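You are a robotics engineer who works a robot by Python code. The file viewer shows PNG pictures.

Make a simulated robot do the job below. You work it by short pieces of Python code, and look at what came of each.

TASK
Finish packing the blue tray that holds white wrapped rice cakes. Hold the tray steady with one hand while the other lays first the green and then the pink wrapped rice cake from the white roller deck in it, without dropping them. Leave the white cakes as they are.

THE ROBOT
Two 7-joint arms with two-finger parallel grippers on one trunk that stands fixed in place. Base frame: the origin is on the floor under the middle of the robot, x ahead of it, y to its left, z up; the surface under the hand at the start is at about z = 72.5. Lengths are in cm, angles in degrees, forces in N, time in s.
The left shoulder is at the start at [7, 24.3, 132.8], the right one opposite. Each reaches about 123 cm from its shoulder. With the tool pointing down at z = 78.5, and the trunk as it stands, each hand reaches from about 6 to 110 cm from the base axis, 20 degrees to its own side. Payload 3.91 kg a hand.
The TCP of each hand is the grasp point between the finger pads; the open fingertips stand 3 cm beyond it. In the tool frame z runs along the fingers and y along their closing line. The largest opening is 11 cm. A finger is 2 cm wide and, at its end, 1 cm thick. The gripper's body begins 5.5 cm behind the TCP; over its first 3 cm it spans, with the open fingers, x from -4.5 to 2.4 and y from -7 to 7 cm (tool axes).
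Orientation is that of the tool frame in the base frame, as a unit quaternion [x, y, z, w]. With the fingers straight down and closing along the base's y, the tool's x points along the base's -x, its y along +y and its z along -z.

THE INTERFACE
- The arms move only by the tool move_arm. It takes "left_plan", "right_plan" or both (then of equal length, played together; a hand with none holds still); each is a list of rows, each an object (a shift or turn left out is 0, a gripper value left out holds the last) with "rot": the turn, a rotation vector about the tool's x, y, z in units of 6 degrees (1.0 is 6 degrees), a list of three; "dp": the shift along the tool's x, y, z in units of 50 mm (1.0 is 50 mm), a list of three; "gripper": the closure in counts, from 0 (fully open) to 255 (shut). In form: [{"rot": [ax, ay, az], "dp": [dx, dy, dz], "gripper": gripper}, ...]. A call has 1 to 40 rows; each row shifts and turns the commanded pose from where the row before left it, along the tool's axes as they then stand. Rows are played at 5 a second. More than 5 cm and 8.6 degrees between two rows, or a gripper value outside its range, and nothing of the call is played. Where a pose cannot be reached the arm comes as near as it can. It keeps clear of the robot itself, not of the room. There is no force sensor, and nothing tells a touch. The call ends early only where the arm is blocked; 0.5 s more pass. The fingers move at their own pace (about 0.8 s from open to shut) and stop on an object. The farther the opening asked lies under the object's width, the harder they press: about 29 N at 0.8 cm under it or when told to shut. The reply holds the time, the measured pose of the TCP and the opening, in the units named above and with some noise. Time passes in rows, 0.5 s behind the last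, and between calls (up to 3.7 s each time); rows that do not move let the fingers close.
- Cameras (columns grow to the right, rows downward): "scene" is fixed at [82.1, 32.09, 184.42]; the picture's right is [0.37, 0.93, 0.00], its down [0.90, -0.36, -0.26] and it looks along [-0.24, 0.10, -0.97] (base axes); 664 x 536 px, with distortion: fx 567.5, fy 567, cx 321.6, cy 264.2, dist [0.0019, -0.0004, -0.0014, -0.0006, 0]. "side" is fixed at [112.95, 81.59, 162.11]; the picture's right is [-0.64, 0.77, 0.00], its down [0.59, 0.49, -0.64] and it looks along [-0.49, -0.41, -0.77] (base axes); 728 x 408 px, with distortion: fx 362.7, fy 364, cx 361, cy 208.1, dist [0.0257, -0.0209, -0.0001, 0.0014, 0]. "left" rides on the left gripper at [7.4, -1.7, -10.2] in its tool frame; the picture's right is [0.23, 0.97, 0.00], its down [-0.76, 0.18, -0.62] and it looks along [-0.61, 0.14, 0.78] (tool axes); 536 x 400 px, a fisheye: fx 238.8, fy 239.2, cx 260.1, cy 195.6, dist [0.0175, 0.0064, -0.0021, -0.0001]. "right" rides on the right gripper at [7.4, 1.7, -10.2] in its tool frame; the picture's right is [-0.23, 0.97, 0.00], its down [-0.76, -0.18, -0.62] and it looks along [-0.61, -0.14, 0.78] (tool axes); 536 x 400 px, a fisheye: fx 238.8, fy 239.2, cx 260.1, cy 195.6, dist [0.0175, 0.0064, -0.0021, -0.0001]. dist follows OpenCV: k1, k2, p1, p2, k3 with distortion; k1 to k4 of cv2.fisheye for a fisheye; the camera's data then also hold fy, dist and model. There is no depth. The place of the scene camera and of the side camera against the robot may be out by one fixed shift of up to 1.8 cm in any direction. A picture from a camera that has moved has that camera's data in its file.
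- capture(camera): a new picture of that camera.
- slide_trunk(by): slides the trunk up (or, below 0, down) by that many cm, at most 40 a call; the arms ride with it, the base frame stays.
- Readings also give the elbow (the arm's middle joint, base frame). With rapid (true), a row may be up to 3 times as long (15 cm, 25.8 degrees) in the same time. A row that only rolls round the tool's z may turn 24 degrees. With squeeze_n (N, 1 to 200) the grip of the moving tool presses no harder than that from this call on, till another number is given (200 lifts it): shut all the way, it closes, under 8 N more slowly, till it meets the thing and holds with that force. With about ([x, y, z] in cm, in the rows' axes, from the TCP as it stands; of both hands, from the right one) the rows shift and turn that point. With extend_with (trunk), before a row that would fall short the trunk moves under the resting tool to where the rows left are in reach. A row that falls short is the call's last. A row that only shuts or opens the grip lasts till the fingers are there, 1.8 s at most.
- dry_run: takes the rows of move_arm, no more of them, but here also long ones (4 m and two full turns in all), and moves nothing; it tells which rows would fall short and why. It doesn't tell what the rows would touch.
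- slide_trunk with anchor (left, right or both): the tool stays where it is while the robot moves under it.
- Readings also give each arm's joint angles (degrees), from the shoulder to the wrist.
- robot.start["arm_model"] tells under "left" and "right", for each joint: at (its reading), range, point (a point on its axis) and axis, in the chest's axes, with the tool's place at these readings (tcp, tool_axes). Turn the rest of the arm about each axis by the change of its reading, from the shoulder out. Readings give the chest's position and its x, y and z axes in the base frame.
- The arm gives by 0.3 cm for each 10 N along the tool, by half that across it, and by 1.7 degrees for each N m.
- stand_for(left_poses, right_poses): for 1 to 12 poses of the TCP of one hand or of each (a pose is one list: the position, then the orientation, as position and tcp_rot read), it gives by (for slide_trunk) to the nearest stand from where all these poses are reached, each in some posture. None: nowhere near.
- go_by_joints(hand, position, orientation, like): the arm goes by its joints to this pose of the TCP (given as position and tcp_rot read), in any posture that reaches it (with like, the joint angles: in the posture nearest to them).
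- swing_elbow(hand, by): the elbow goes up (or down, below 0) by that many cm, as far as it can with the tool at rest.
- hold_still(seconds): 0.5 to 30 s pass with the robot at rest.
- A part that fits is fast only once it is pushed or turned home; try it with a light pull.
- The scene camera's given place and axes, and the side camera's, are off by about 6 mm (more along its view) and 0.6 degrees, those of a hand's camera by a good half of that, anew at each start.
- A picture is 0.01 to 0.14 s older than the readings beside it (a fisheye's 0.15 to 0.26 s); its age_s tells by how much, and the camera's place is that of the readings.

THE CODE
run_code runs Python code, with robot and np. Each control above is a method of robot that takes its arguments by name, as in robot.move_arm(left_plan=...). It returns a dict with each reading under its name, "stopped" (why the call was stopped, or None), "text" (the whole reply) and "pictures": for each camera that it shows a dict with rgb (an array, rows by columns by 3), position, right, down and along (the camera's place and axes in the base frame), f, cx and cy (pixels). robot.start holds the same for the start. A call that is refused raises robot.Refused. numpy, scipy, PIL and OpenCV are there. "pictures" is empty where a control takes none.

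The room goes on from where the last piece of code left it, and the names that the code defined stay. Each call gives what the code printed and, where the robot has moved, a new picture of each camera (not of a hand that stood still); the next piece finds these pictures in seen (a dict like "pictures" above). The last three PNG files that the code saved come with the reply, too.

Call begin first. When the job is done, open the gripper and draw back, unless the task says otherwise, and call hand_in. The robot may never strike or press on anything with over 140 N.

Request:
begin()

```text
The code runs in /workdir/runs/start0.
clock: 0.0
left_position: [45.39, 58.52, 118.83]
left_tcp_rot: [0.0, 1.0, -0.001, -0.001]
left_finger_gap: 11.01
left_joint angles: [32.5, 113.7, -38.6, 130.2, 102.9, -74.3, 24.6]
left_elbow: [-1.13, 74.77, 151.21]
right_position: [73.58, 7.61, 109.26]
right_tcp_rot: [-0.001, 1.0, -0.001, -0.001]
right_finger_gap: 11.0
right_joint angles: [100.5, 19.8, -107.2, 99.5, -82.6, 74.8, -102.7]
right_elbow: [58.42, -39.33, 141.38]
trunk travel left (down, up): [-77.3, 16.7]
chest position: [0.82, 0.56, 132.69]
chest axes: [[1.0, 0.0, -0.0073], [0.0, 1.0, -0.004], [0.0073, 0.004, 1.0]]
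at 0 s; pictures: scene, right, left, side
```

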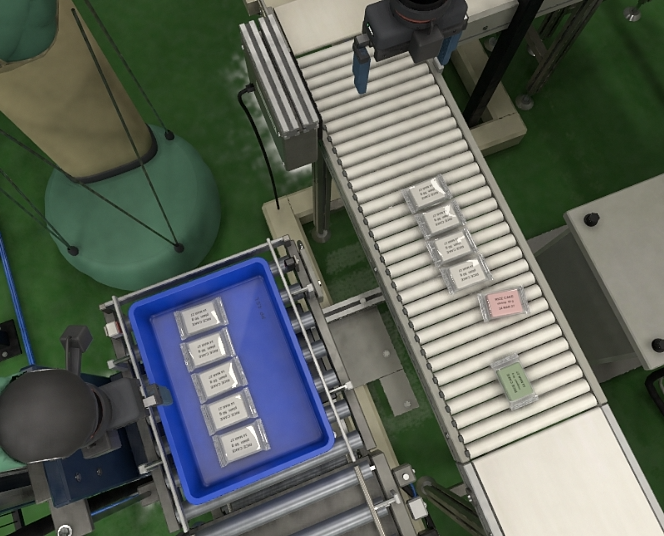

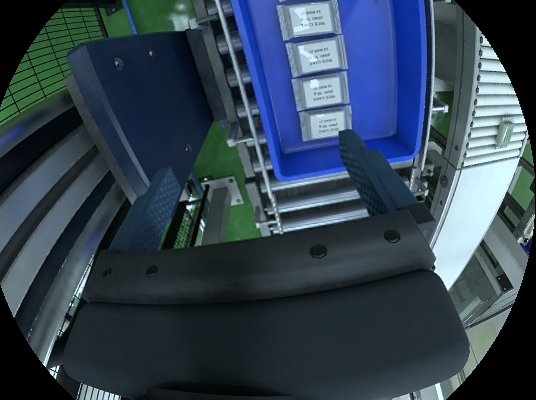

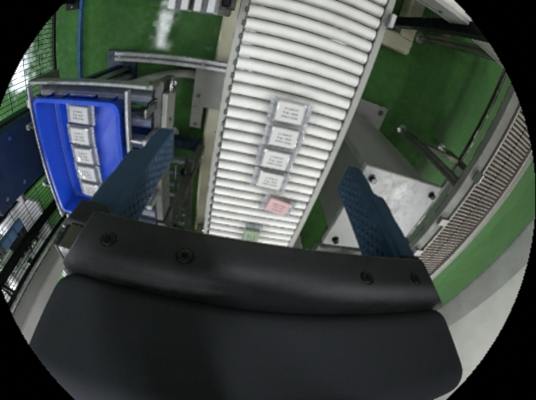

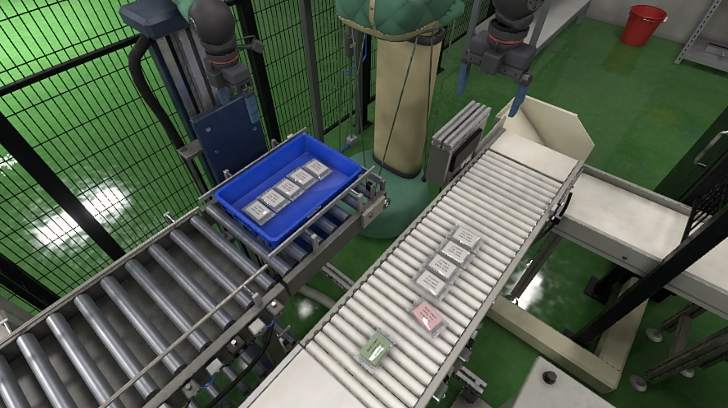

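```python
import os, json
from PIL import Image
s=robot.start
print(s.keys())
for k,v in s.items():
    if k not in('pictures',): print(k, v)
for k,p in s['pictures'].items():
    print(k,{a:(b if a!='rgb' else b.shape) for a,b in p.items()})
print(os.getcwd(), os.listdir('.'))
print([a for a in dir(robot) if not a.startswith('_')])
def up(p,name,box=None,k=3):
    im=Image.fromarray(p['rgb'])
    if box: im=im.crop(box)
    im=im.resize((int(im.width*k),int(im.height*k)),Image.LANCZOS); im.save(name)
up(s['pictures']['scene'],'a.png',(80,220,400,536),3.5)
up(s['pictures']['scene'],'b.png',(360,150,640,480),3.5)
up(s['pictures']['side'],'c.png',(160,80,520,400),3.5)
```

```text
dict_keys(['stopped', 'text', 'clock', 'left_position', 'left_tcp_rot', 'left_finger_gap', 'left_joint angles', 'left_elbow', 'right_position', 'right_tcp_rot', 'right_finger_gap', 'right_joint angles', 'right_elbow', 'trunk travel left (down, up)', 'chest position', 'chest axes', 'pictures', 'arm_model'])
stopped None
text clock: 0.0
left_position: [45.39, 58.52, 118.83]
left_tcp_rot: [0.0, 1.0, -0.001, -0.001]
left_finger_gap: 11.01
left_joint angles: [32.5, 113.7, -38.6, 130.2, 102.9, -74.3, 24.6]
left_elbow: [-1.13, 74.77, 151.21]
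right_position: [73.58, 7.61, 109.26]
right_tcp_rot: [-0.001, 1.0, -0.001, -0.001]
right_finger_gap: 11.0
right_joint angles: [100.5, 19.8, -107.2, 99.5, -82.6, 74.8, -102.7]
right_elbow: [58.42, -39.33, 141.38]
trunk travel left (down, up): [-77.3, 16.7]
chest position: [0.82, 0.56, 132.69]
chest axes: [[1.0, 0.0, -0.0073], [0.0, 1.0, -0.004], [0.0073, 0.004, 1.0]]
clock 0.0
left_position [45.39, 58.52, 118.83]
left_tcp_rot [0.0, 1.0, -0.001, -0.001]
left_finger_gap 11.01
left_joint angles [32.5, 113.7, -38.6, 130.2, 102.9, -74.3, 24.6]
left_elbow [-1.13, 74.77, 151.21]
right_position [73.58, 7.61, 109.26]
right_tcp_rot [-0.001, 1.0, -0.001, -0.001]
right_finger_gap 11.0
right_joint angles [100.5, 19.8, -107.2, 99.5, -82.6, 74.8, -102.7]
right_elbow [58.42, -39.33, 141.38]
trunk travel left (down, up) [-77.3, 16.7]
chest position [0.82, 0.56, 132.69]
chest axes [[1.0, 0.0, -0.0073], [0.0, 1.0, -0.004], [0.0073, 0.004, 1.0]]
arm_model {'left': {'at': [32.51, 113.73, -38.57, 130.2, 102.88, -74.34, 24.57], 'range': [[-66.0, 170.0], [-23.0, 147.0], [-147.0, 147.0], [2.0, 144.0], [-164.0, 164.0], [-115.0, 115.0], [-172.0, 172.0]], 'point': [[6.03, 15.05, 0.18], [6.03, 23.72, 0.21], [2.48, 38.55, 5.75], [-2.21, 74.08, 18.48], [13.53, 70.92, 15.16], [43.39, 57.4, 6.3], [43.46, 57.44, 0.8]], 'axis': [[0.0, -1.0, -0.004], [0.8394, -0.0022, 0.5435], [0.2188, -0.9141, -0.3415], [-0.1344, 0.3184, -0.9384], [-0.8794, 0.3981, 0.261], [-0.4152, -0.9096, -0.0117], [-0.0133, -0.0068, 0.9999]], 'slides': [False, False, False, False, False, False, False], 'tcp': [43.64, 57.53, -12.7], 'tool_axes': [[-0.9999, -0.0005, -0.0133], [-0.0006, 1.0, 0.0068], [0.0133, 0.0068, -0.9999]]}, 'right': {'at': [100.48, 19.79, -107.22, 99.55, -82.57, 74.83, -102.66], 'range': [[-66.0, 170.0], [-23.0, 147.0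], [-147.0, 147.0], [2.0, 144.0], [-164.0, 164.0], [-115.0, 115.0], [-172.0, 172.0]], 'point': [[6.03, -16.12, 0.05], [6.03, -24.78, 0.02], [21.02, -30.29, 2.88], [57.39, -39.79, 8.73], [64.44, -25.41, 5.21], [71.74, 6.62, -3.35], [71.82, 6.66, -8.85]], 'axis': [[0.0, -1.0, -0.004], [0.1891, 0.004, -0.982], [0.924, -0.3393, 0.1765], [-0.0822, 0.2747, 0.958], [0.2152, 0.9435, -0.252], [-0.9756, 0.2194, -0.0116], [0.0135, 0.0071, -0.9999]], 'slides': [False, False, False, False, False, False, False], 'tcp': [72.0, 6.75, -22.34], 'tool_axes': [[-0.9999, 0.0001, -0.0135], [0.0, 1.0, 0.0071], [0.0135, 0.0071, -0.9999]]}}
scene {'position': array([ 82.1 ,  32.09, 184.42]), 'right': array([0.3697, 0.9292, 0.    ]), 'down': array([ 0.8973, -0.357 , -0.2598]), 'along': array([-0.2414,  0.096 , -0.9657]), 'f': 567.5, 'cx': 321.6, 'cy': 264.2, 'fy': 567.0, 'dist': array([ 0.0019, -0.0004, -0.0014, -0.0006,  0.    ]), 'model': 'radial', 'age_s': 0.037, 'rgb': (536, 664, 3)}
right {'position': array([ 66.15,   9.43, 119.33]), 'right': array([ 0.2276,  0.9737, -0.0011]), 'down': array([ 0.7614, -0.1772,  0.6235]), 'along': array([ 0.607 , -0.1428, -0.7818]), 'f': 238.8, 'cx': 260.1, 'cy': 195.6, 'fy': 239.2, 'dist': array([ 0.0175,  0.0064, -0.0021, -0.0001]), 'model': 'fisheye', 'age_s': 0.23, 'rgb': (400, 536, 3)}
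left {'position': array([ 38.02,  56.99, 129.09]), 'right': array([-2.272e-01,  9.738e-01, -8.000e-04]), 'down': array([0.7624, 0.1785, 0.622 ]), 'along': array([ 0.6058,  0.1407, -0.783 ]), 'f': 238.8, 'cx': 260.1, 'cy': 195.6, 'fy': 239.2, 'dist': array([ 0.0175,  0.0064, -0.0021, -0.0001]), 'model': 'fisheye', 'age_s': 0.199, 'rgb': (400, 536, 3)}
side {'position': array([112.95,  81.59, 162.11]), 'right': array([-0.643 ,  0.7658,  0.    ]), 'down': array([ 0.5873,  0.4931, -0.6419]), 'along': array([-0.4916, -0.4127, -0.7668]), 'f': 362.7, 'cx': 361.0, 'cy': 208.1, 'fy': 364.0, 'dist': array([ 0.0257, -0.0209, -0.0001,  0.0014,  0.    ]), 'model': 'radial', 'age_s': 0.043, 'rgb': (408, 728, 3)}
/workdir/runs/start0 ['now.json', '.link', '.new', '.mark', '.shown', 'printed.txt', 'pics']
['Refused', 'start']
at 0 s; pictures: a.png, b.png, c.png
```

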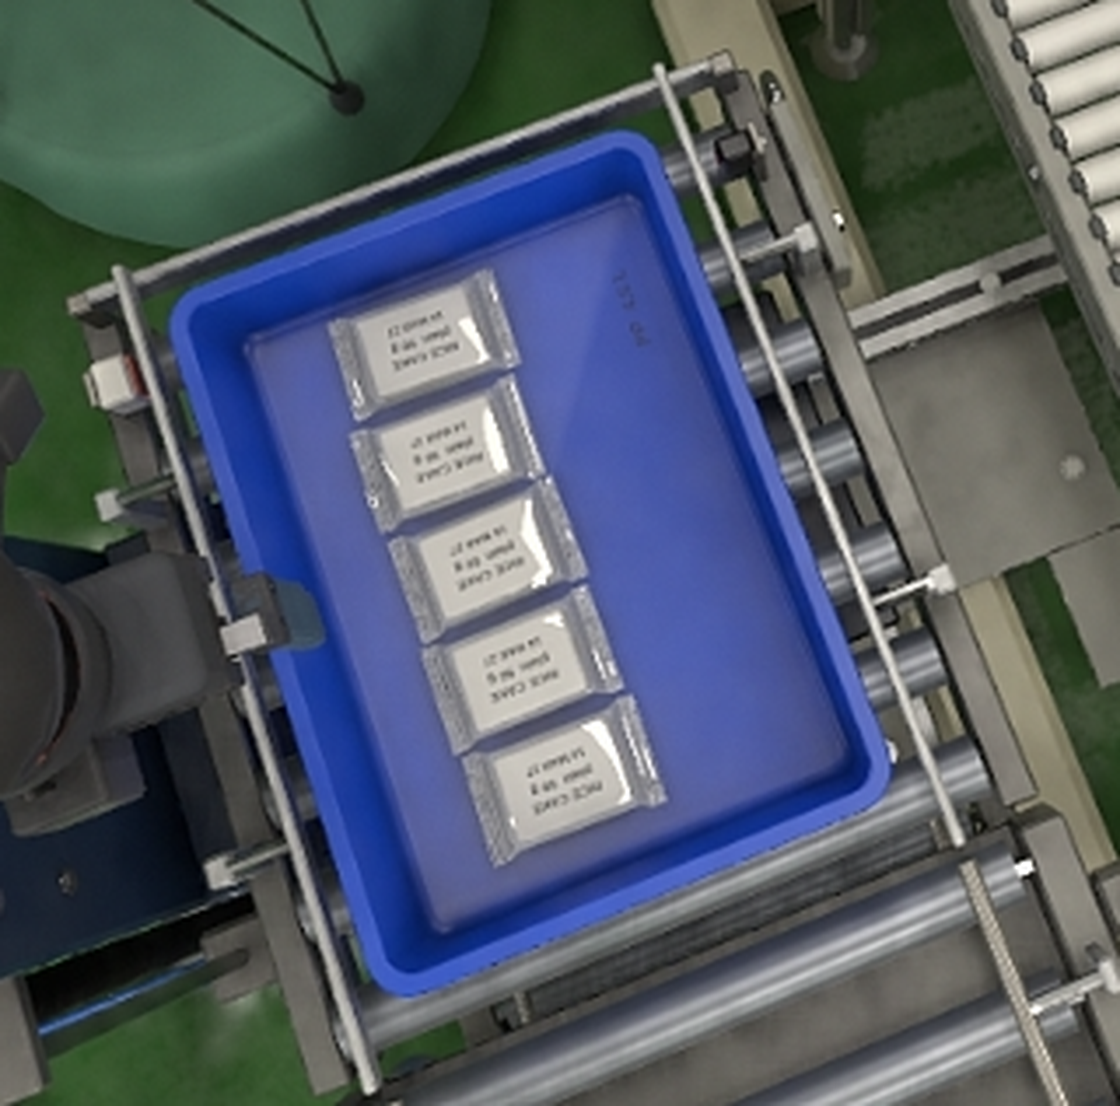

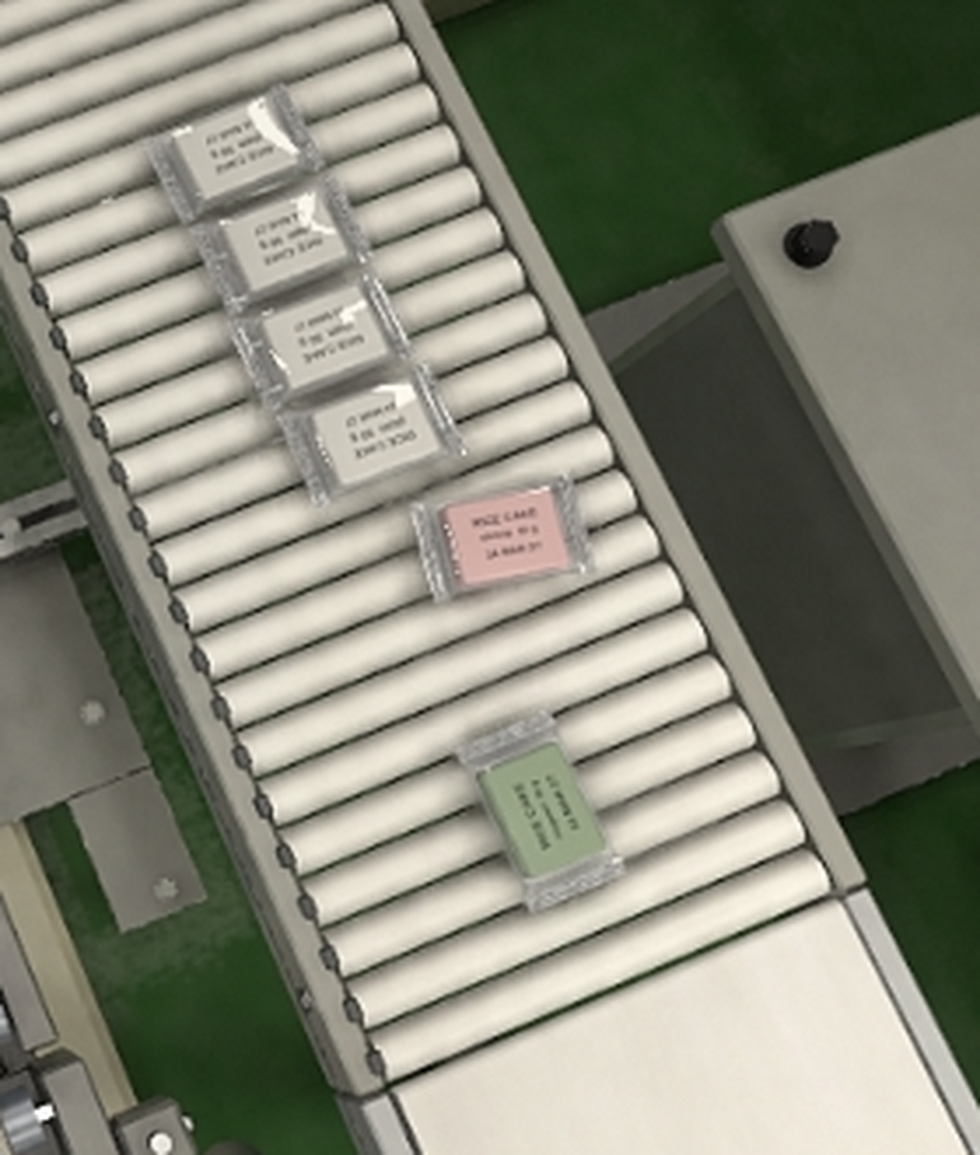

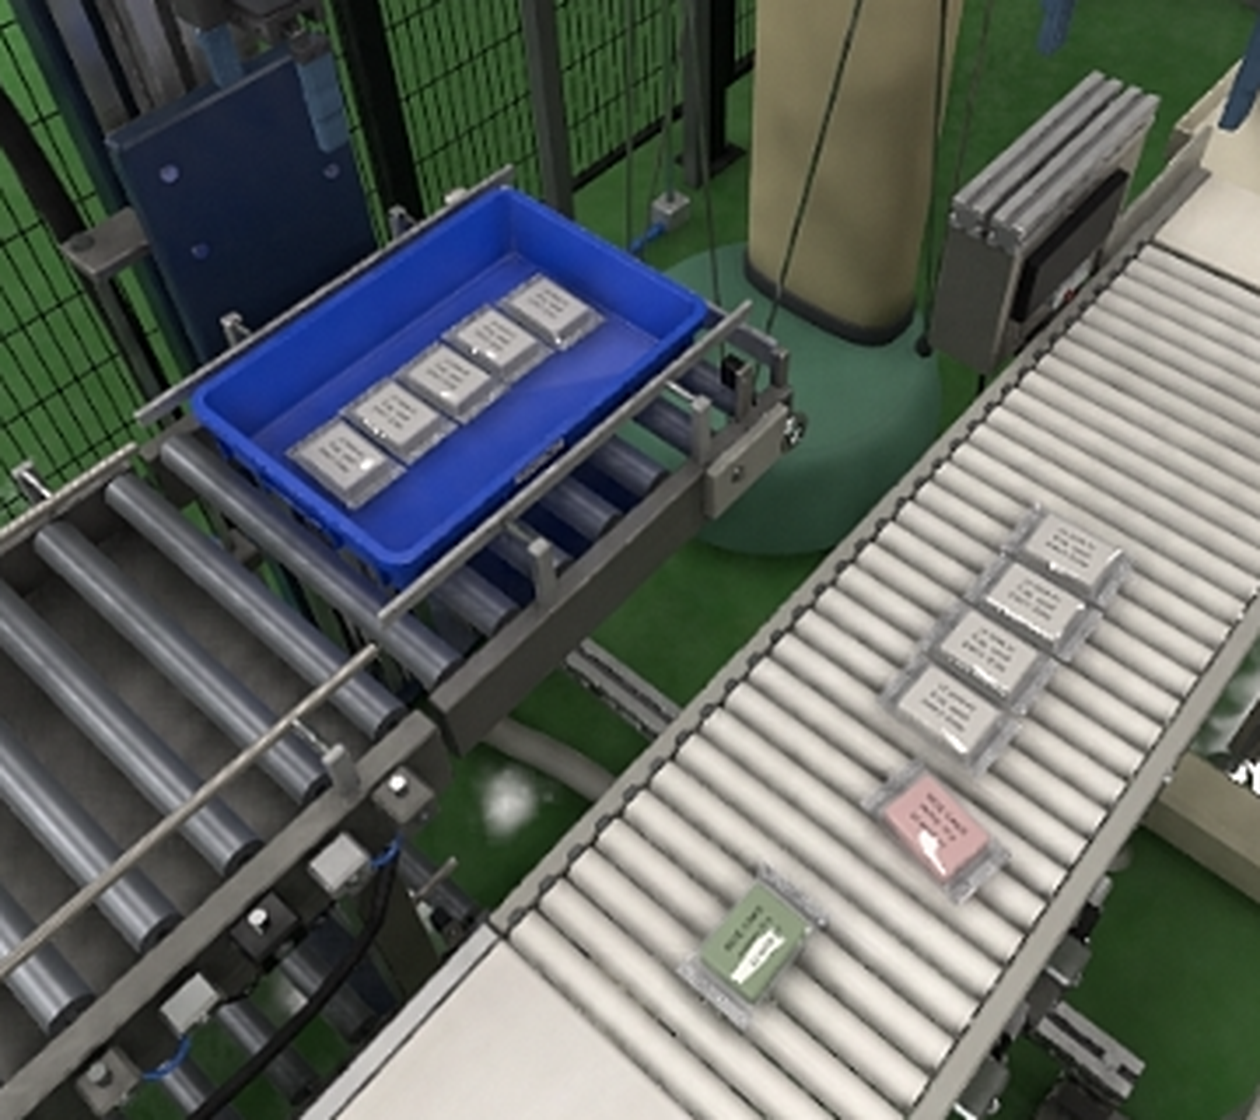

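```python
import cv2
from scipy.spatial.transform import Rotation as Rot
from PIL import ImageDraw
np.set_printoptions(precision=2,suppress=True,linewidth=150)
def Kof(p): return np.array([[p['f'],0,p['cx']],[0,p['fy'],p['cy']],[0,0,1.]])
def Rof(p): return np.array([p['right'],p['down'],p['along']],float)
def ray(p,uv):
    pt=np.array(uv,float).reshape(1,1,2)
    if p['model']=='fisheye': n=cv2.fisheye.undistortPoints(pt,Kof(p),np.array(p['dist'],float))
    else: n=cv2.undistortPoints(pt,Kof(p),np.array(p['dist'],float))
    n=n.ravel(); d=Rof(p).T@np.array([n[0],n[1],1.]); return np.array(p['position'],float),d/np.linalg.norm(d)
def proj(p,X):
    X=np.atleast_2d(np.array(X,float)); c=(X-p['position'])@Rof(p).T
    if p['model']=='fisheye':
        r=np.hypot(c[:,0],c[:,1]); th=np.arctan2(r,c[:,2]); k=p['dist']
        td=th*(1+k[0]*th**2+k[1]*th**4+k[2]*th**6+k[3]*th**8)
        return np.c_[p['cx']+p['f']*td*c[:,0]/np.maximum(r,1e-9),p['cy']+p['fy']*td*c[:,1]/np.maximum(r,1e-9)]
    return cv2.projectPoints(c.reshape(-1,1,3),np.zeros(3),np.zeros(3),Kof(p),np.array(p['dist'],float))[0].reshape(-1,2)
def onz(p,uv,z):
    o,d=ray(p,uv); return o+d*(z-o[2])/d[2]
def tri(obs):
    A=np.zeros((3,3));b=np.zeros(3);rs=[ray(p,uv) for p,uv in obs]
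    for o,d in rs:
        M=np.eye(3)-np.outer(d,d);A+=M;b+=M@o
    X=np.linalg.solve(A,b)
    return X,[float(np.linalg.norm(np.cross(X-o,d))) for o,d in rs]
P0=s['pictures']
A=lambda x,y:(80+x/3.5-.36,220+y/3.5-.36)
B=lambda x,y:(360+x/3.5-.36,150+y/3.5-.36)
C=lambda x,y:(160+x/3.5-.36,80+y/3.5-.36)
pts={'green':(B(540,810),C(752,940)),'pink':(B(505,537),C(935,826)),'w4':(B(378,432),C(945,712)),'w1':(B(240,150),C(1070,548)),
'tw1':(A(425,340),C(547,303)),'tw5':(A(565,782),C(345,457)),
'rim_nr':(A(182,305),C(506,190)),'rim_nl':(A(642,140),C(706,305)),'rim_fl':(A(880,790),C(402,568)),'rim_fr':(A(392,985),C(197,402)),
'rodL_near':(A(658,68),C(748,305)),'rodL_far':(A(960,842),C(382,615)),'rodR_near':(A(120,268),C(512,172)),'rodR_far':(A(372,1090),C(138,416)),
'deckcornerR':(B(385,1082),C(503,935))}
for k,(a,b) in pts.items():
    print(k,*tri([(P0['scene'],a),(P0['side'],b)]))
up(P0['right'],'a.png',None,2.5);up(P0['left'],'b.png',None,2.5);up(P0['side'],'c.png',None,2)
```

```text
green [89.42 66.13 80.96] [0.35168220734317307, 0.35168220734318156]
pink [75.9  70.79 81.15] [0.24915512755615127, 0.24915512755617886]
w4 [68.39 66.82 81.42] [0.4001566274809383, 0.4001566274809401]
w1 [51.01 66.52 82.22] [0.2072607633622209, 0.20726076336225385]
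tw1 [58.51 18.2  84.04] [0.4827376286933853, 0.4827376286933837]
tw5 [81.35 17.58 83.21] [0.3047253212783566, 0.3047253212783761]
rim_nr [53.38  8.32 88.3 ] [0.3642604951954474, 0.3642604951954535]
rim_nl [53.82 32.29 88.89] [0.1709141996068056, 0.17091419960681847]
rim_fl [87.04 31.77 87.05] [0.15445342423884625, 0.15445342423884947]
rim_fr [86.88  7.92 87.59] [0.3828372419626768, 0.3828372419626679]
rodL_near [50.34 34.25 87.65] [0.3698583377860946, 0.3698583377861121]
rodL_far [90.64 34.26 87.8 ] [0.31815994765924693, 0.3181599476592631]
rodR_near [50.13  5.66 87.09] [0.4264881591418659, 0.4264881591418699]
rodR_far [90.73  5.72 87.66] [0.3879060916299929, 0.3879060916299846]
deckcornerR [98.86 53.38 79.2 ] [0.5018453229365578, 0.5018453229365879]
at 0 s; pictures: a.png, b.png, c.png
```

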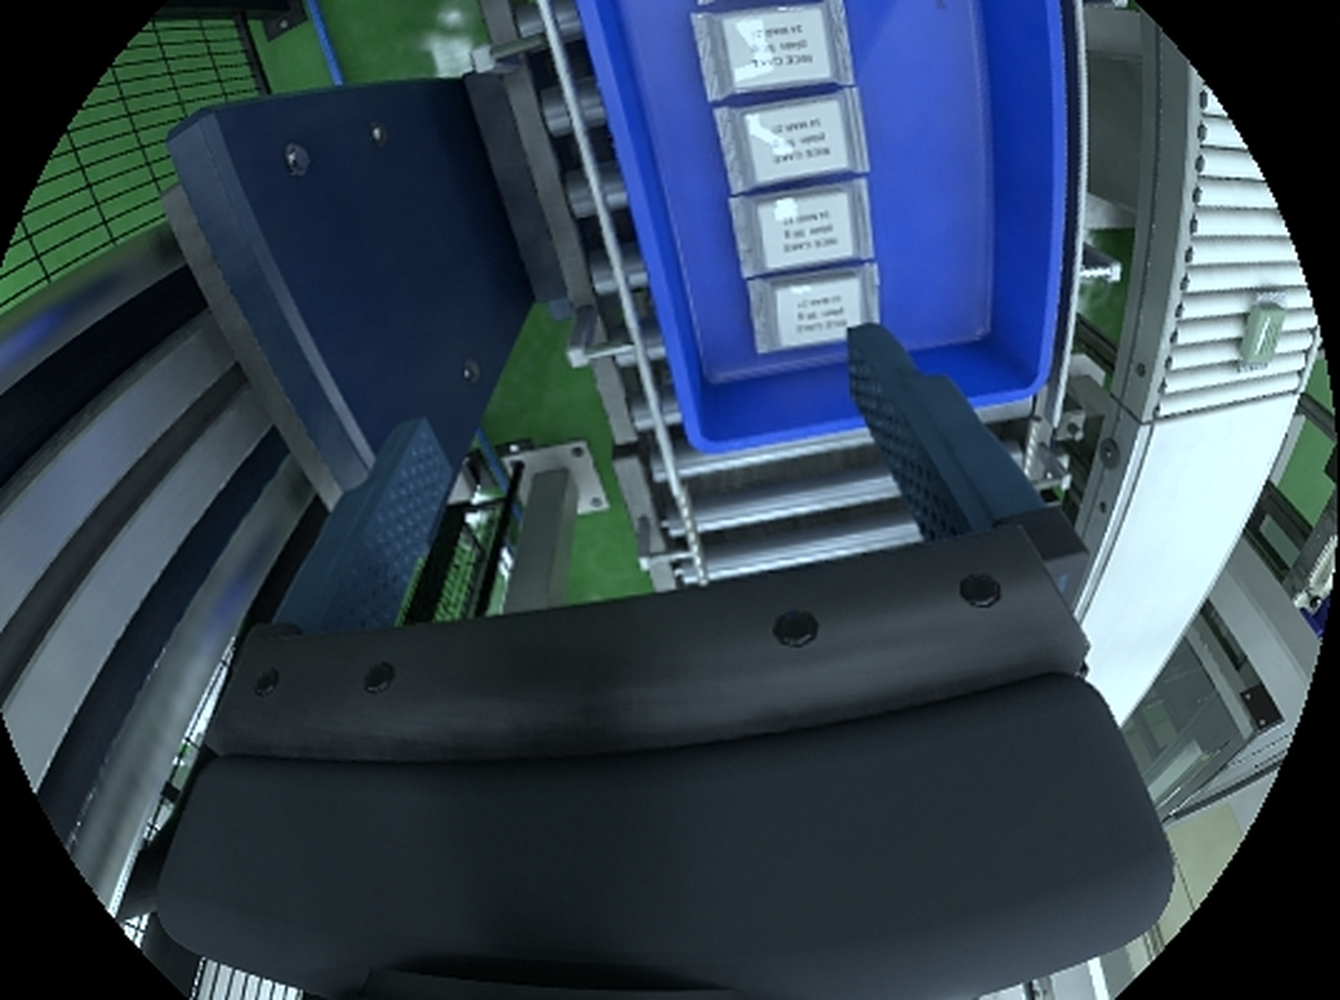

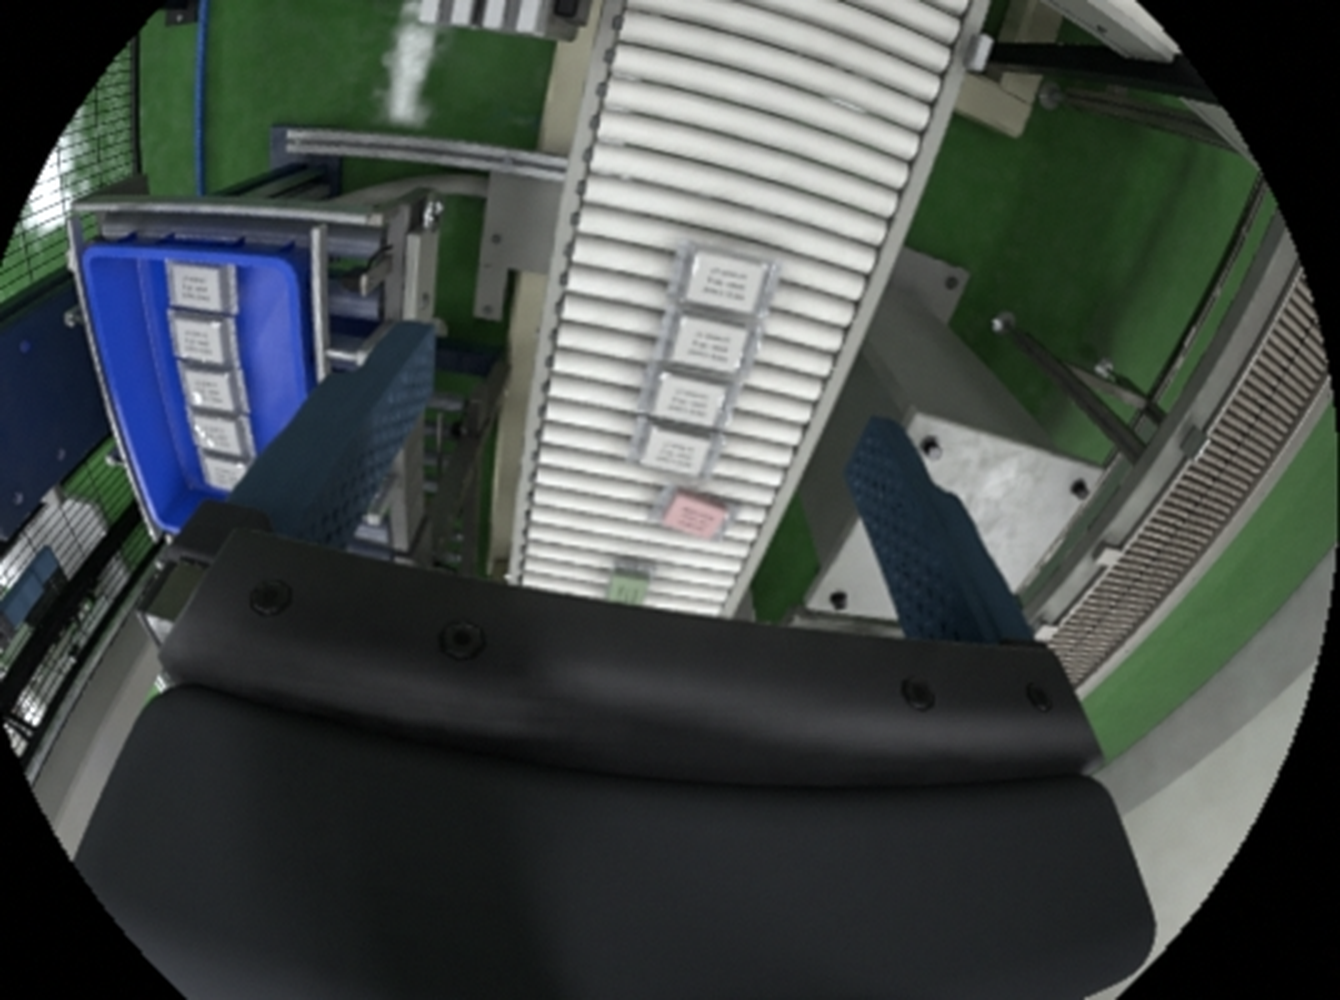

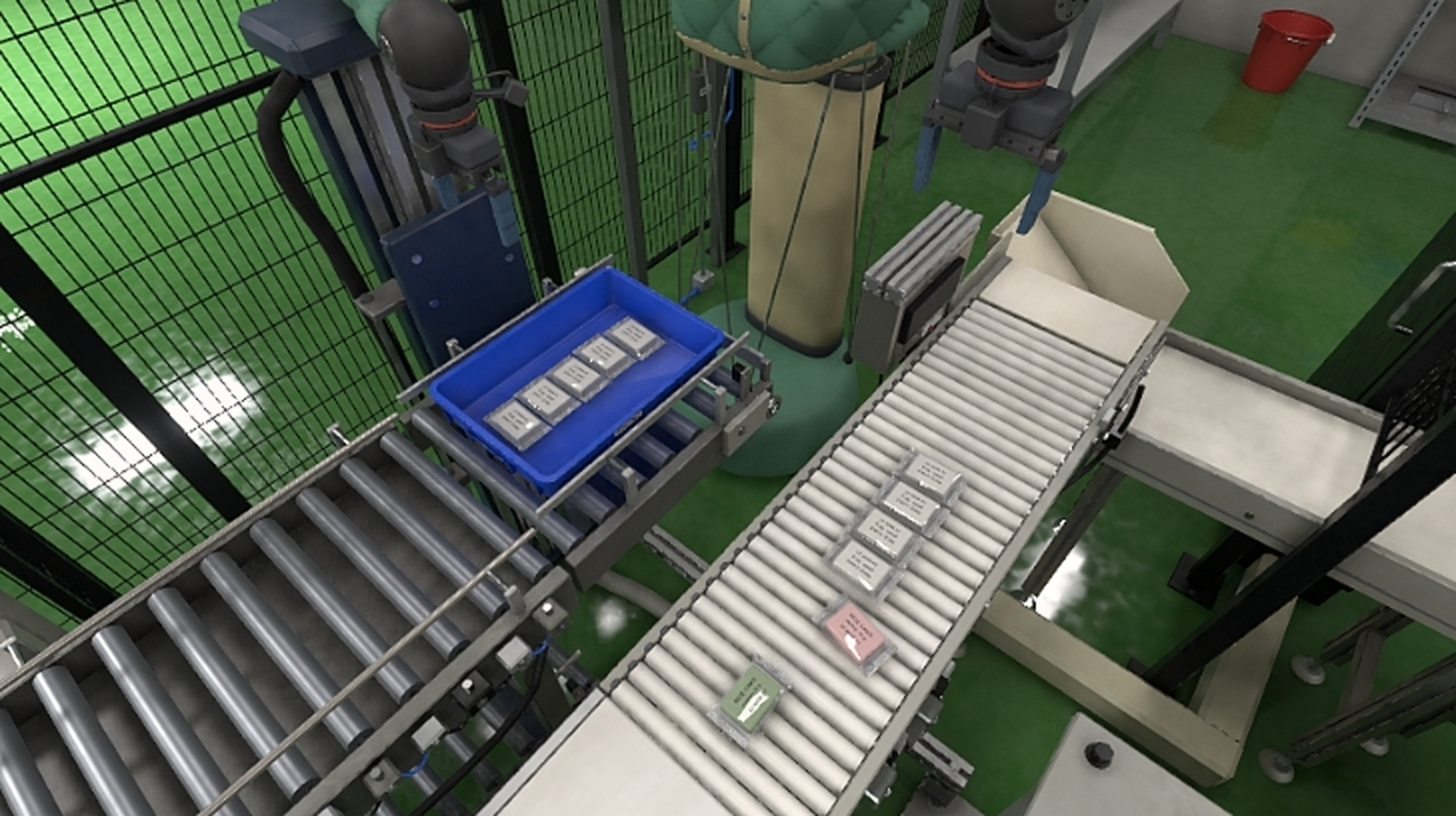

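```python
S2=lambda x,y:(x/2-.25,y/2-.25)
F=lambda x,y:(x/2.5-.3,y/2.5-.3)
print('bolt near top',tri([(P0['right'],F(297,158)),(P0['side'],S2(510,258))]))
print('bolt far 2',tri([(P0['right'],F(472,372)),(P0['side'],S2(434,302))]))
print('plate near top',tri([(P0['right'],F(215,110)),(P0['side'],S2(487,192))]))
print('plate far top',tri([(P0['right'],F(365,485)),(P0['side'],S2(385,243))]))
for k,(a,b,c) in {'w5':(A(565,782),C(345,457),F(820,315)),'rimfr':(A(392,985),C(197,402),F(698,443))}.items():
    print(k,tri([(P0['scene'],a),(P0['right'],c)]),tri([(P0['side'],b),(P0['right'],c)]))
for k,(a,b,c) in {'pink':(B(505,537),C(935,826),F(697,514)),'w1':(B(240,150),C(1070,548),F(727,284)),'tw1':(A(425,340),C(547,303),F(201,290))}.items():
    print(k,tri([(P0['scene'],a),(P0['left'],c)]),tri([(P0['side'],b),(P0['left'],c)]))
# column top
for y in (-4,-8,-12,-16,-20):
    for uv in (S2(305,40),S2(245,15),S2(300,78)):
        o,d=ray(P0['side'],uv); print(y,o+d*(y-o[1])/d[1],end=' | ')
    print()
up(P0['side'],'a.png',(90,0,330,220),5)
up(P0['scene'],'b.png',(0,300,240,536),5)
```

```text
bolt near top (array([62.49, -8.48, 87.76]), [1.7001864977026815, 1.7001864977026786])
bolt far 2 (array([77.89, -3.27, 91.03]), [0.089432667194498, 0.08943266719451216])
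plate near top (array([ 62.17,  -5.45, 100.41]), [0.9700893282671311, 0.9700893282671378])
plate far top (array([78.95, -7.77, 99.32]), [0.6677292408866399, 0.6677292408866571])
w5 (array([81.53, 17.29, 84.23]), [0.7272158045745597, 0.7272158045745529]) (array([81.99, 17.18, 83.38]), [0.47001349526884, 0.47001349526884906])
rimfr (array([86.61,  7.98, 88.95]), [0.47166761150856035, 0.4716676115085737]) (array([87.37,  7.63, 87.81]), [0.24332859976306273, 0.24332859976307528])
pink (array([75.82, 70.49, 82.78]), [0.13574429695144044, 0.13574429695142753]) (array([76.5 , 70.81, 82.02]), [0.045722234408779955, 0.045722234408789524])
w1 (array([51.45, 66.1 , 84.18]), [0.08540249058246589, 0.08540249058248128]) (array([51.82, 66.49, 82.97]), [0.06351248755354942, 0.06351248755358077])
tw1 (array([58.78, 19.07, 84.57]), [0.7496577168232851, 0.7496577168232691]) (array([59.43, 18.93, 84.39]), [0.5140181345235514, 0.5140181345235478])
-4 [ 80.    -4.   128.27] | -4 [ 84.62  -4.   132.16] | -4 [ 82.14  -4.   125.01] | 
-8 [ 78.46  -8.   126.69] | -8 [ 83.29  -8.   130.76] | -8 [ 80.7   -8.   123.28] | 
-12 [ 76.92 -12.   125.11] | -12 [ 81.97 -12.   129.36] | -12 [ 79.26 -12.   121.54] | 
-16 [ 75.38 -16.   123.53] | -16 [ 80.65 -16.   127.96] | -16 [ 77.82 -16.   119.81] | 
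-20 [ 73.84 -20.   121.94] | -20 [ 79.32 -20.   126.56] | -20 [ 76.38 -20.   118.08] |
at 0 s; pictures: a.png, b.png
```

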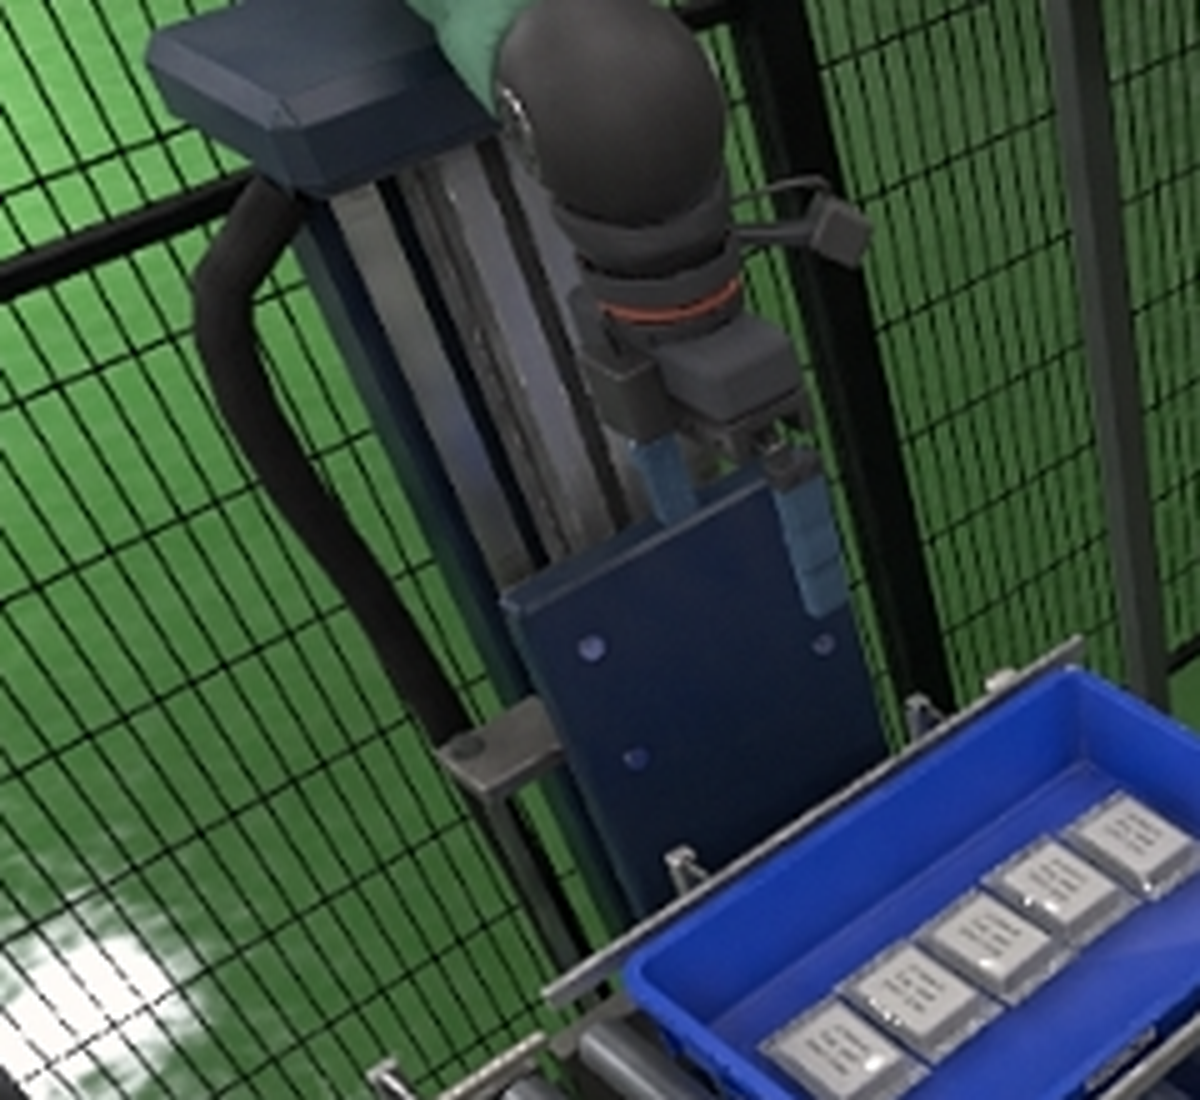

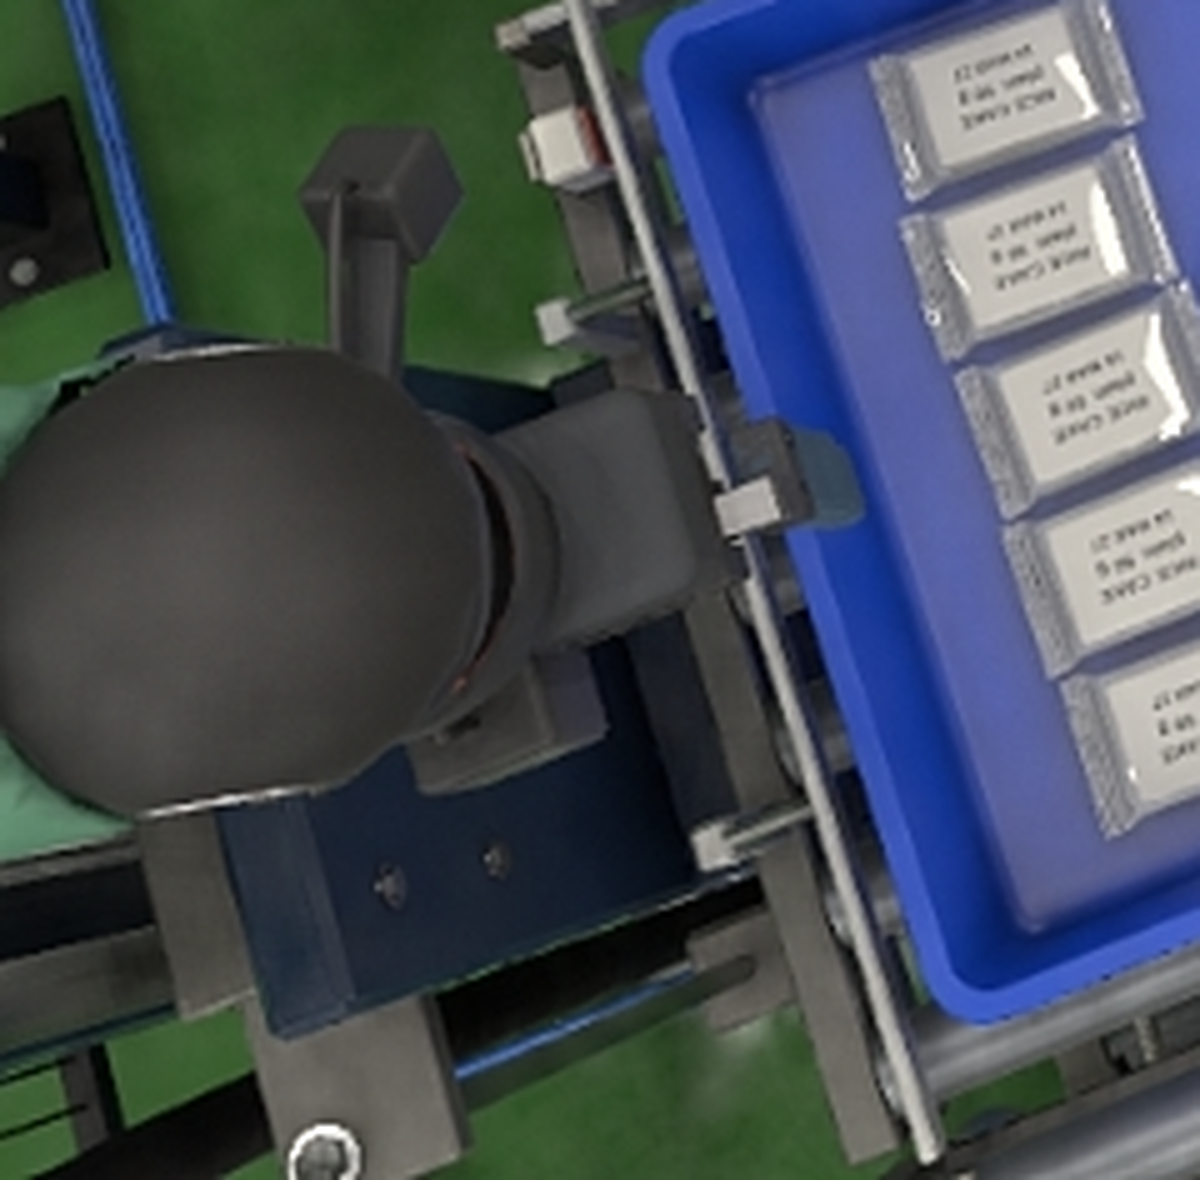

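```python
print('post foot',tri([(P0['scene'],(472,122)),(P0['side'],S2(1160,690))]))
# post line as plane intersection
def line2(pa,a1,a2,pb,b1,b2,zs):
    oa,d1=ray(pa,a1);_,d2=ray(pa,a2);na=np.cross(d1,d2)
    ob,e1=ray(pb,b1);_,e2=ray(pb,b2);nb=np.cross(e1,e2)
    return [np.linalg.solve(np.array([na,nb,[0,0,1]]),[na@oa,nb@ob,z]) for z in zs]
print(line2(P0['scene'],(472,118),(530,2),P0['side'],S2(1165,685),S2(1450,425),[20,60,100,120]))
print('panel top',tri([(P0['scene'],(283,137)),(P0['side'],S2(864,270))]),tri([(P0['scene'],(318,125)),(P0['side'],S2(897,297))]))
AM=s['arm_model']
def fk(hand,q,r):
    m=AM[hand]; Rm=np.eye(3); t=np.zeros(3); out=[]
    for i in range(7):
        p=np.array(m['point'][i]); a=np.array(m['axis'][i]); a=a/np.linalg.norm(a)
        out.append(Rm@p+t)
        Ri=Rot.from_rotvec(a*np.radians(q[i]-m['at'][i])).as_matrix()
        t=Rm@(p-Ri@p)+t; Rm=Rm@Ri
    out.append(Rm@np.array(m['tcp'])+t)
    Cx=np.array(r['chest axes']).T
    return np.array(out)@Cx.T+np.array(r['chest position'])
print(fk('right',s['right_joint angles'],s)); print(fk('left',s['left_joint angles'],s))
last=s
def pose(h,r=None):
    r=r or last; return np.array(r[h+'_position'],float),Rot.from_quat(r[h+'_tcp_rot'])
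def down(yaw=0,pitch=0,roll=0):
    return Rot.from_euler('z',yaw,degrees=True)*Rot.from_euler('y',pitch,degrees=True)*Rot.from_euler('x',roll,degrees=True)*Rot.from_quat([0,1,0,0])
def rows_to(p0,R0,wps,step=3.0,astep=6.0):
    rows=[]
    for p1,R1 in wps:
        p1=np.array(p1,float); R1=R0 if R1 is None else R1
        rv=(R0.inv()*R1).as_rotvec()
        n=max(1,int(np.ceil(max(np.linalg.norm(p1-p0)/step,np.degrees(np.linalg.norm(rv))/astep))))
        Rc=R0
        for i in range(n):
            dp=Rc.inv().apply((p1-p0)/n)
            rows.append({'rot':(np.degrees(rv)/n/6).tolist(),'dp':(dp/5).tolist()})
            Rc=Rc*Rot.from_rotvec(rv/n)
        p0,R0=p1,R1
    return rows
def rep(r):
    for h in('left','right'):
        p,R=pose(h,r); e=(R*Rot.from_quat([0,1,0,0]).inv()).as_euler('ZYX',degrees=True)
        print(h,p,'ypr',e,'gap',r[h+'_finger_gap'],'elbow',r[h+'_elbow'],'q',r[h+'_joint angles'])
    print('t',r['clock'],'stopped',r['stopped'],'chest',r['chest position'])
def go(h,wps,step=3.0,astep=6.0,grip=None,dry=False,quiet=False,**kw):
    global last
    rows=rows_to(*pose(h),wps,step,astep)
    if grip is not None: rows[0]['gripper']=grip
    if dry:
        r=robot.dry_run(**{h+'_plan':rows}); print(r['text']); return r
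    for i in range(0,len(rows),40):
        r=robot.move_arm(**{h+'_plan':rows[i:i+40]},**kw); last=r
        if r['stopped']: print('STOP',r['text']); break
    if not quiet: rep(r)
    return r
go('right',[((72,8,115),down()),((52,14,115),down())],dry=True)
go('left',[((84,66,112),down())],dry=True)
```

```text
post foot (array([  8.93, 117.95,   3.95]), [0.7339988696280159, 0.7339988696280245])
[array([  8.83, 117.  ,  20.  ]), array([ 10.46, 115.04,  60.  ]), array([ 12.09, 113.08, 100.  ]), array([ 12.91, 112.1 , 120.  ])]
panel top (array([35.86, 43.34, 95.  ]), [0.18788687191688666, 0.18788687191689407]) (array([35.8 , 49.7 , 93.73]), [0.3747696686357847, 0.37476966863578076])
[[  6.85 -15.56 132.76]
 [  6.85 -24.22 132.77]
 [ 21.86 -29.72 135.54]
 [ 58.27 -39.2  141.18]
 [ 65.31 -24.84 137.56]
 [ 72.58   7.15 128.84]
 [ 72.63   7.17 123.34]
 [ 72.73   7.22 109.85]]
[[  6.85  15.61 132.77]
 [  6.85  24.28 132.76]
 [  3.35  39.14 138.26]
 [ -1.24  74.72 150.87]
 [ 14.48  71.55 147.44]
 [ 44.26  57.98 138.4 ]
 [ 44.29  58.   132.9 ]
 [ 44.37  58.02 119.4 ]]
every row is in reach
every row is in reach
at 0 s; pictures: scene, side
```

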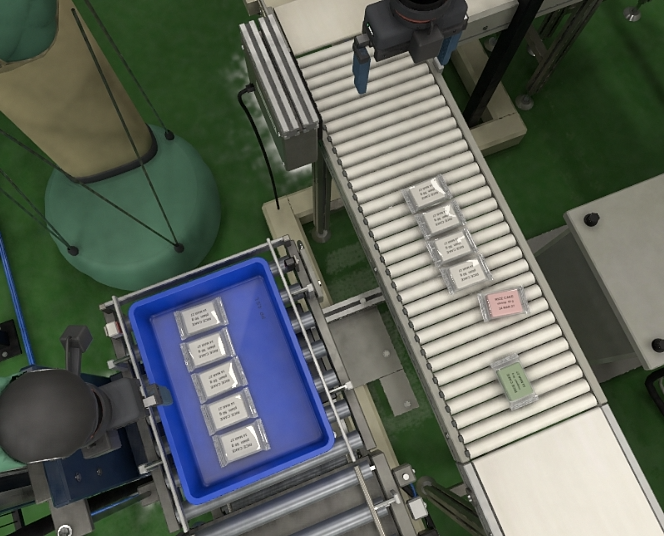

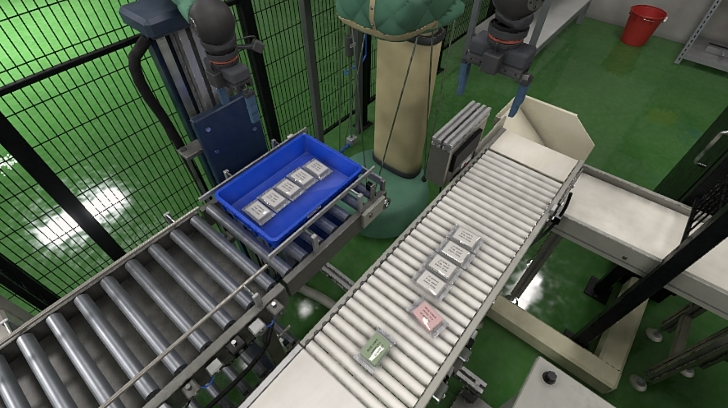

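```python
r=go('right',[((72.5,8.5,116),down()),((52,16,116),down())])
P1r=robot.capture(camera='right')['pictures']['right']
r=go('left',[((80,66,112),down())])
P1l=robot.capture(camera='left')['pictures']['left']
print(r['text'])
```

```text
left [ 45.34  58.57 118.78] ypr [-0.    0.11 -0.11] gap 11.01 elbow [-1.12, 74.71, 150.63] q [32.4, 113.6, -38.4, 130.1, 103.0, -74.5, 24.6]
right [ 51.93  16.08 116.01] ypr [ 0.11  0.11 -0.11] gap 11.0 elbow [58.45, -32.38, 147.76] q [107.2, 12.6, -102.1, 118.8, -79.2, 74.8, -76.9]
t 3.3 stopped None chest [0.96, 0.62, 132.64]
left [ 79.98  65.88 112.17] ypr [-0.    0.11 -0.11] gap 11.01 elbow [31.07, 71.03, 118.81] q [53.7, 61.9, -36.9, 83.4, 70.5, -106.8, 10.9]
right [ 52.08  15.96 116.07] ypr [ 0.11  0.11 -0.11] gap 11.0 elbow [58.8, -32.68, 147.93] q [107.3, 12.6, -102.1, 119.2, -79.3, 74.8, -76.5]
t 7.1 stopped None chest [1.25, 0.61, 132.55]
clock: 7.1
left_position: [79.98, 65.88, 112.17]
left_tcp_rot: [0.0, 1.0, -0.001, -0.001]
left_finger_gap: 11.01
left_joint angles: [53.7, 61.9, -36.9, 83.4, 70.5, -106.8, 10.9]
left_elbow: [31.07, 71.03, 118.81]
right_position: [52.08, 15.96, 116.07]
right_tcp_rot: [-0.001, 1.0, -0.001, -0.001]
right_finger_gap: 11.0
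right_joint angles: [107.3, 12.6, -102.1, 119.2, -79.3, 74.8, -76.5]
right_elbow: [58.8, -32.68, 147.93]
left joints allow a turn about the tool's z of: [180.0, -160.0]
trunk travel left (down, up): [-77.3, 16.7]
chest position: [1.25, 0.61, 132.55]
chest axes: [[1.0, -0.0002, -0.0095], [0.0001, 1.0, -0.0047], [0.0095, 0.0047, 0.9999]]
at 7 s; pictures: scene, right, left, side
```

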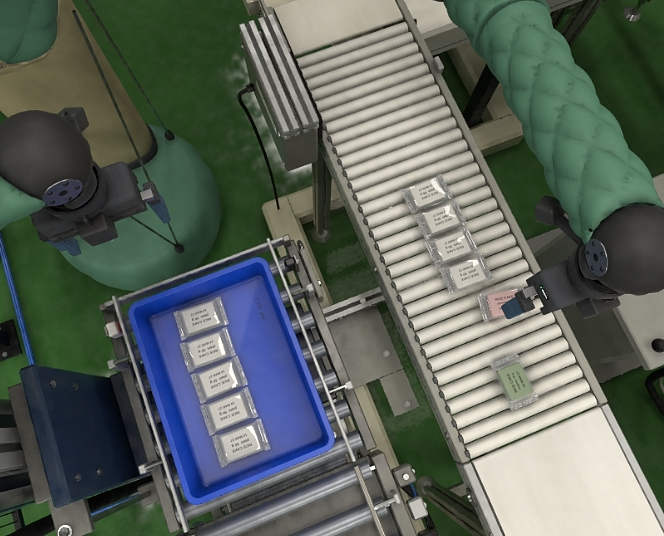

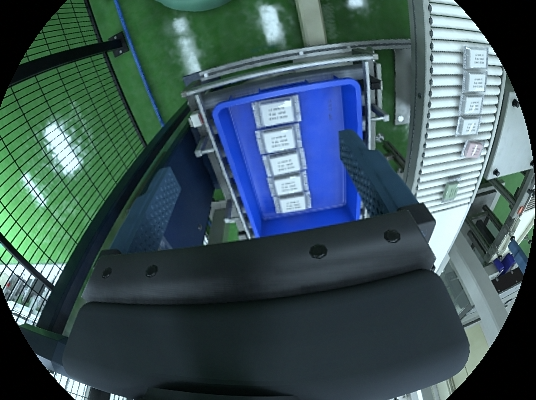

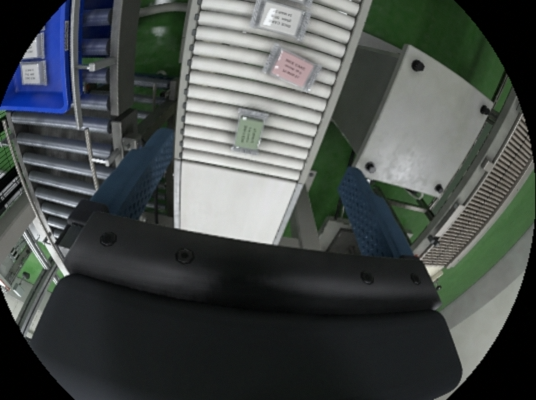

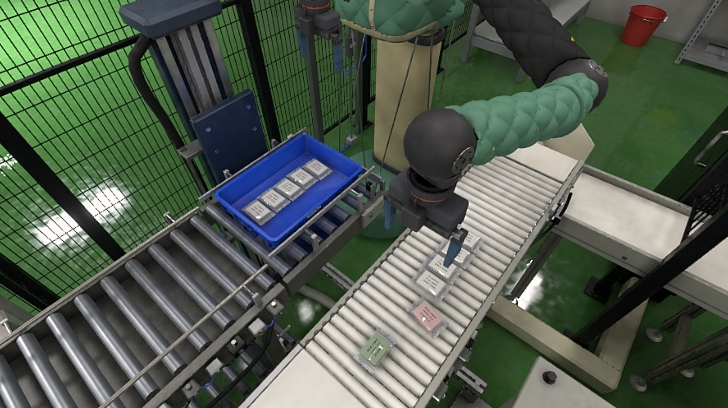

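```python
P1=dict(seen)
up(P1['side'],'a.png',(100,0,400,280),4)
up(P1['right'],'b.png',(160,20,420,260),5)
up(P1['scene'],'c.png',(0,220,320,536),4)
```

```text
at 7 s; pictures: a.png, b.png, c.png
```

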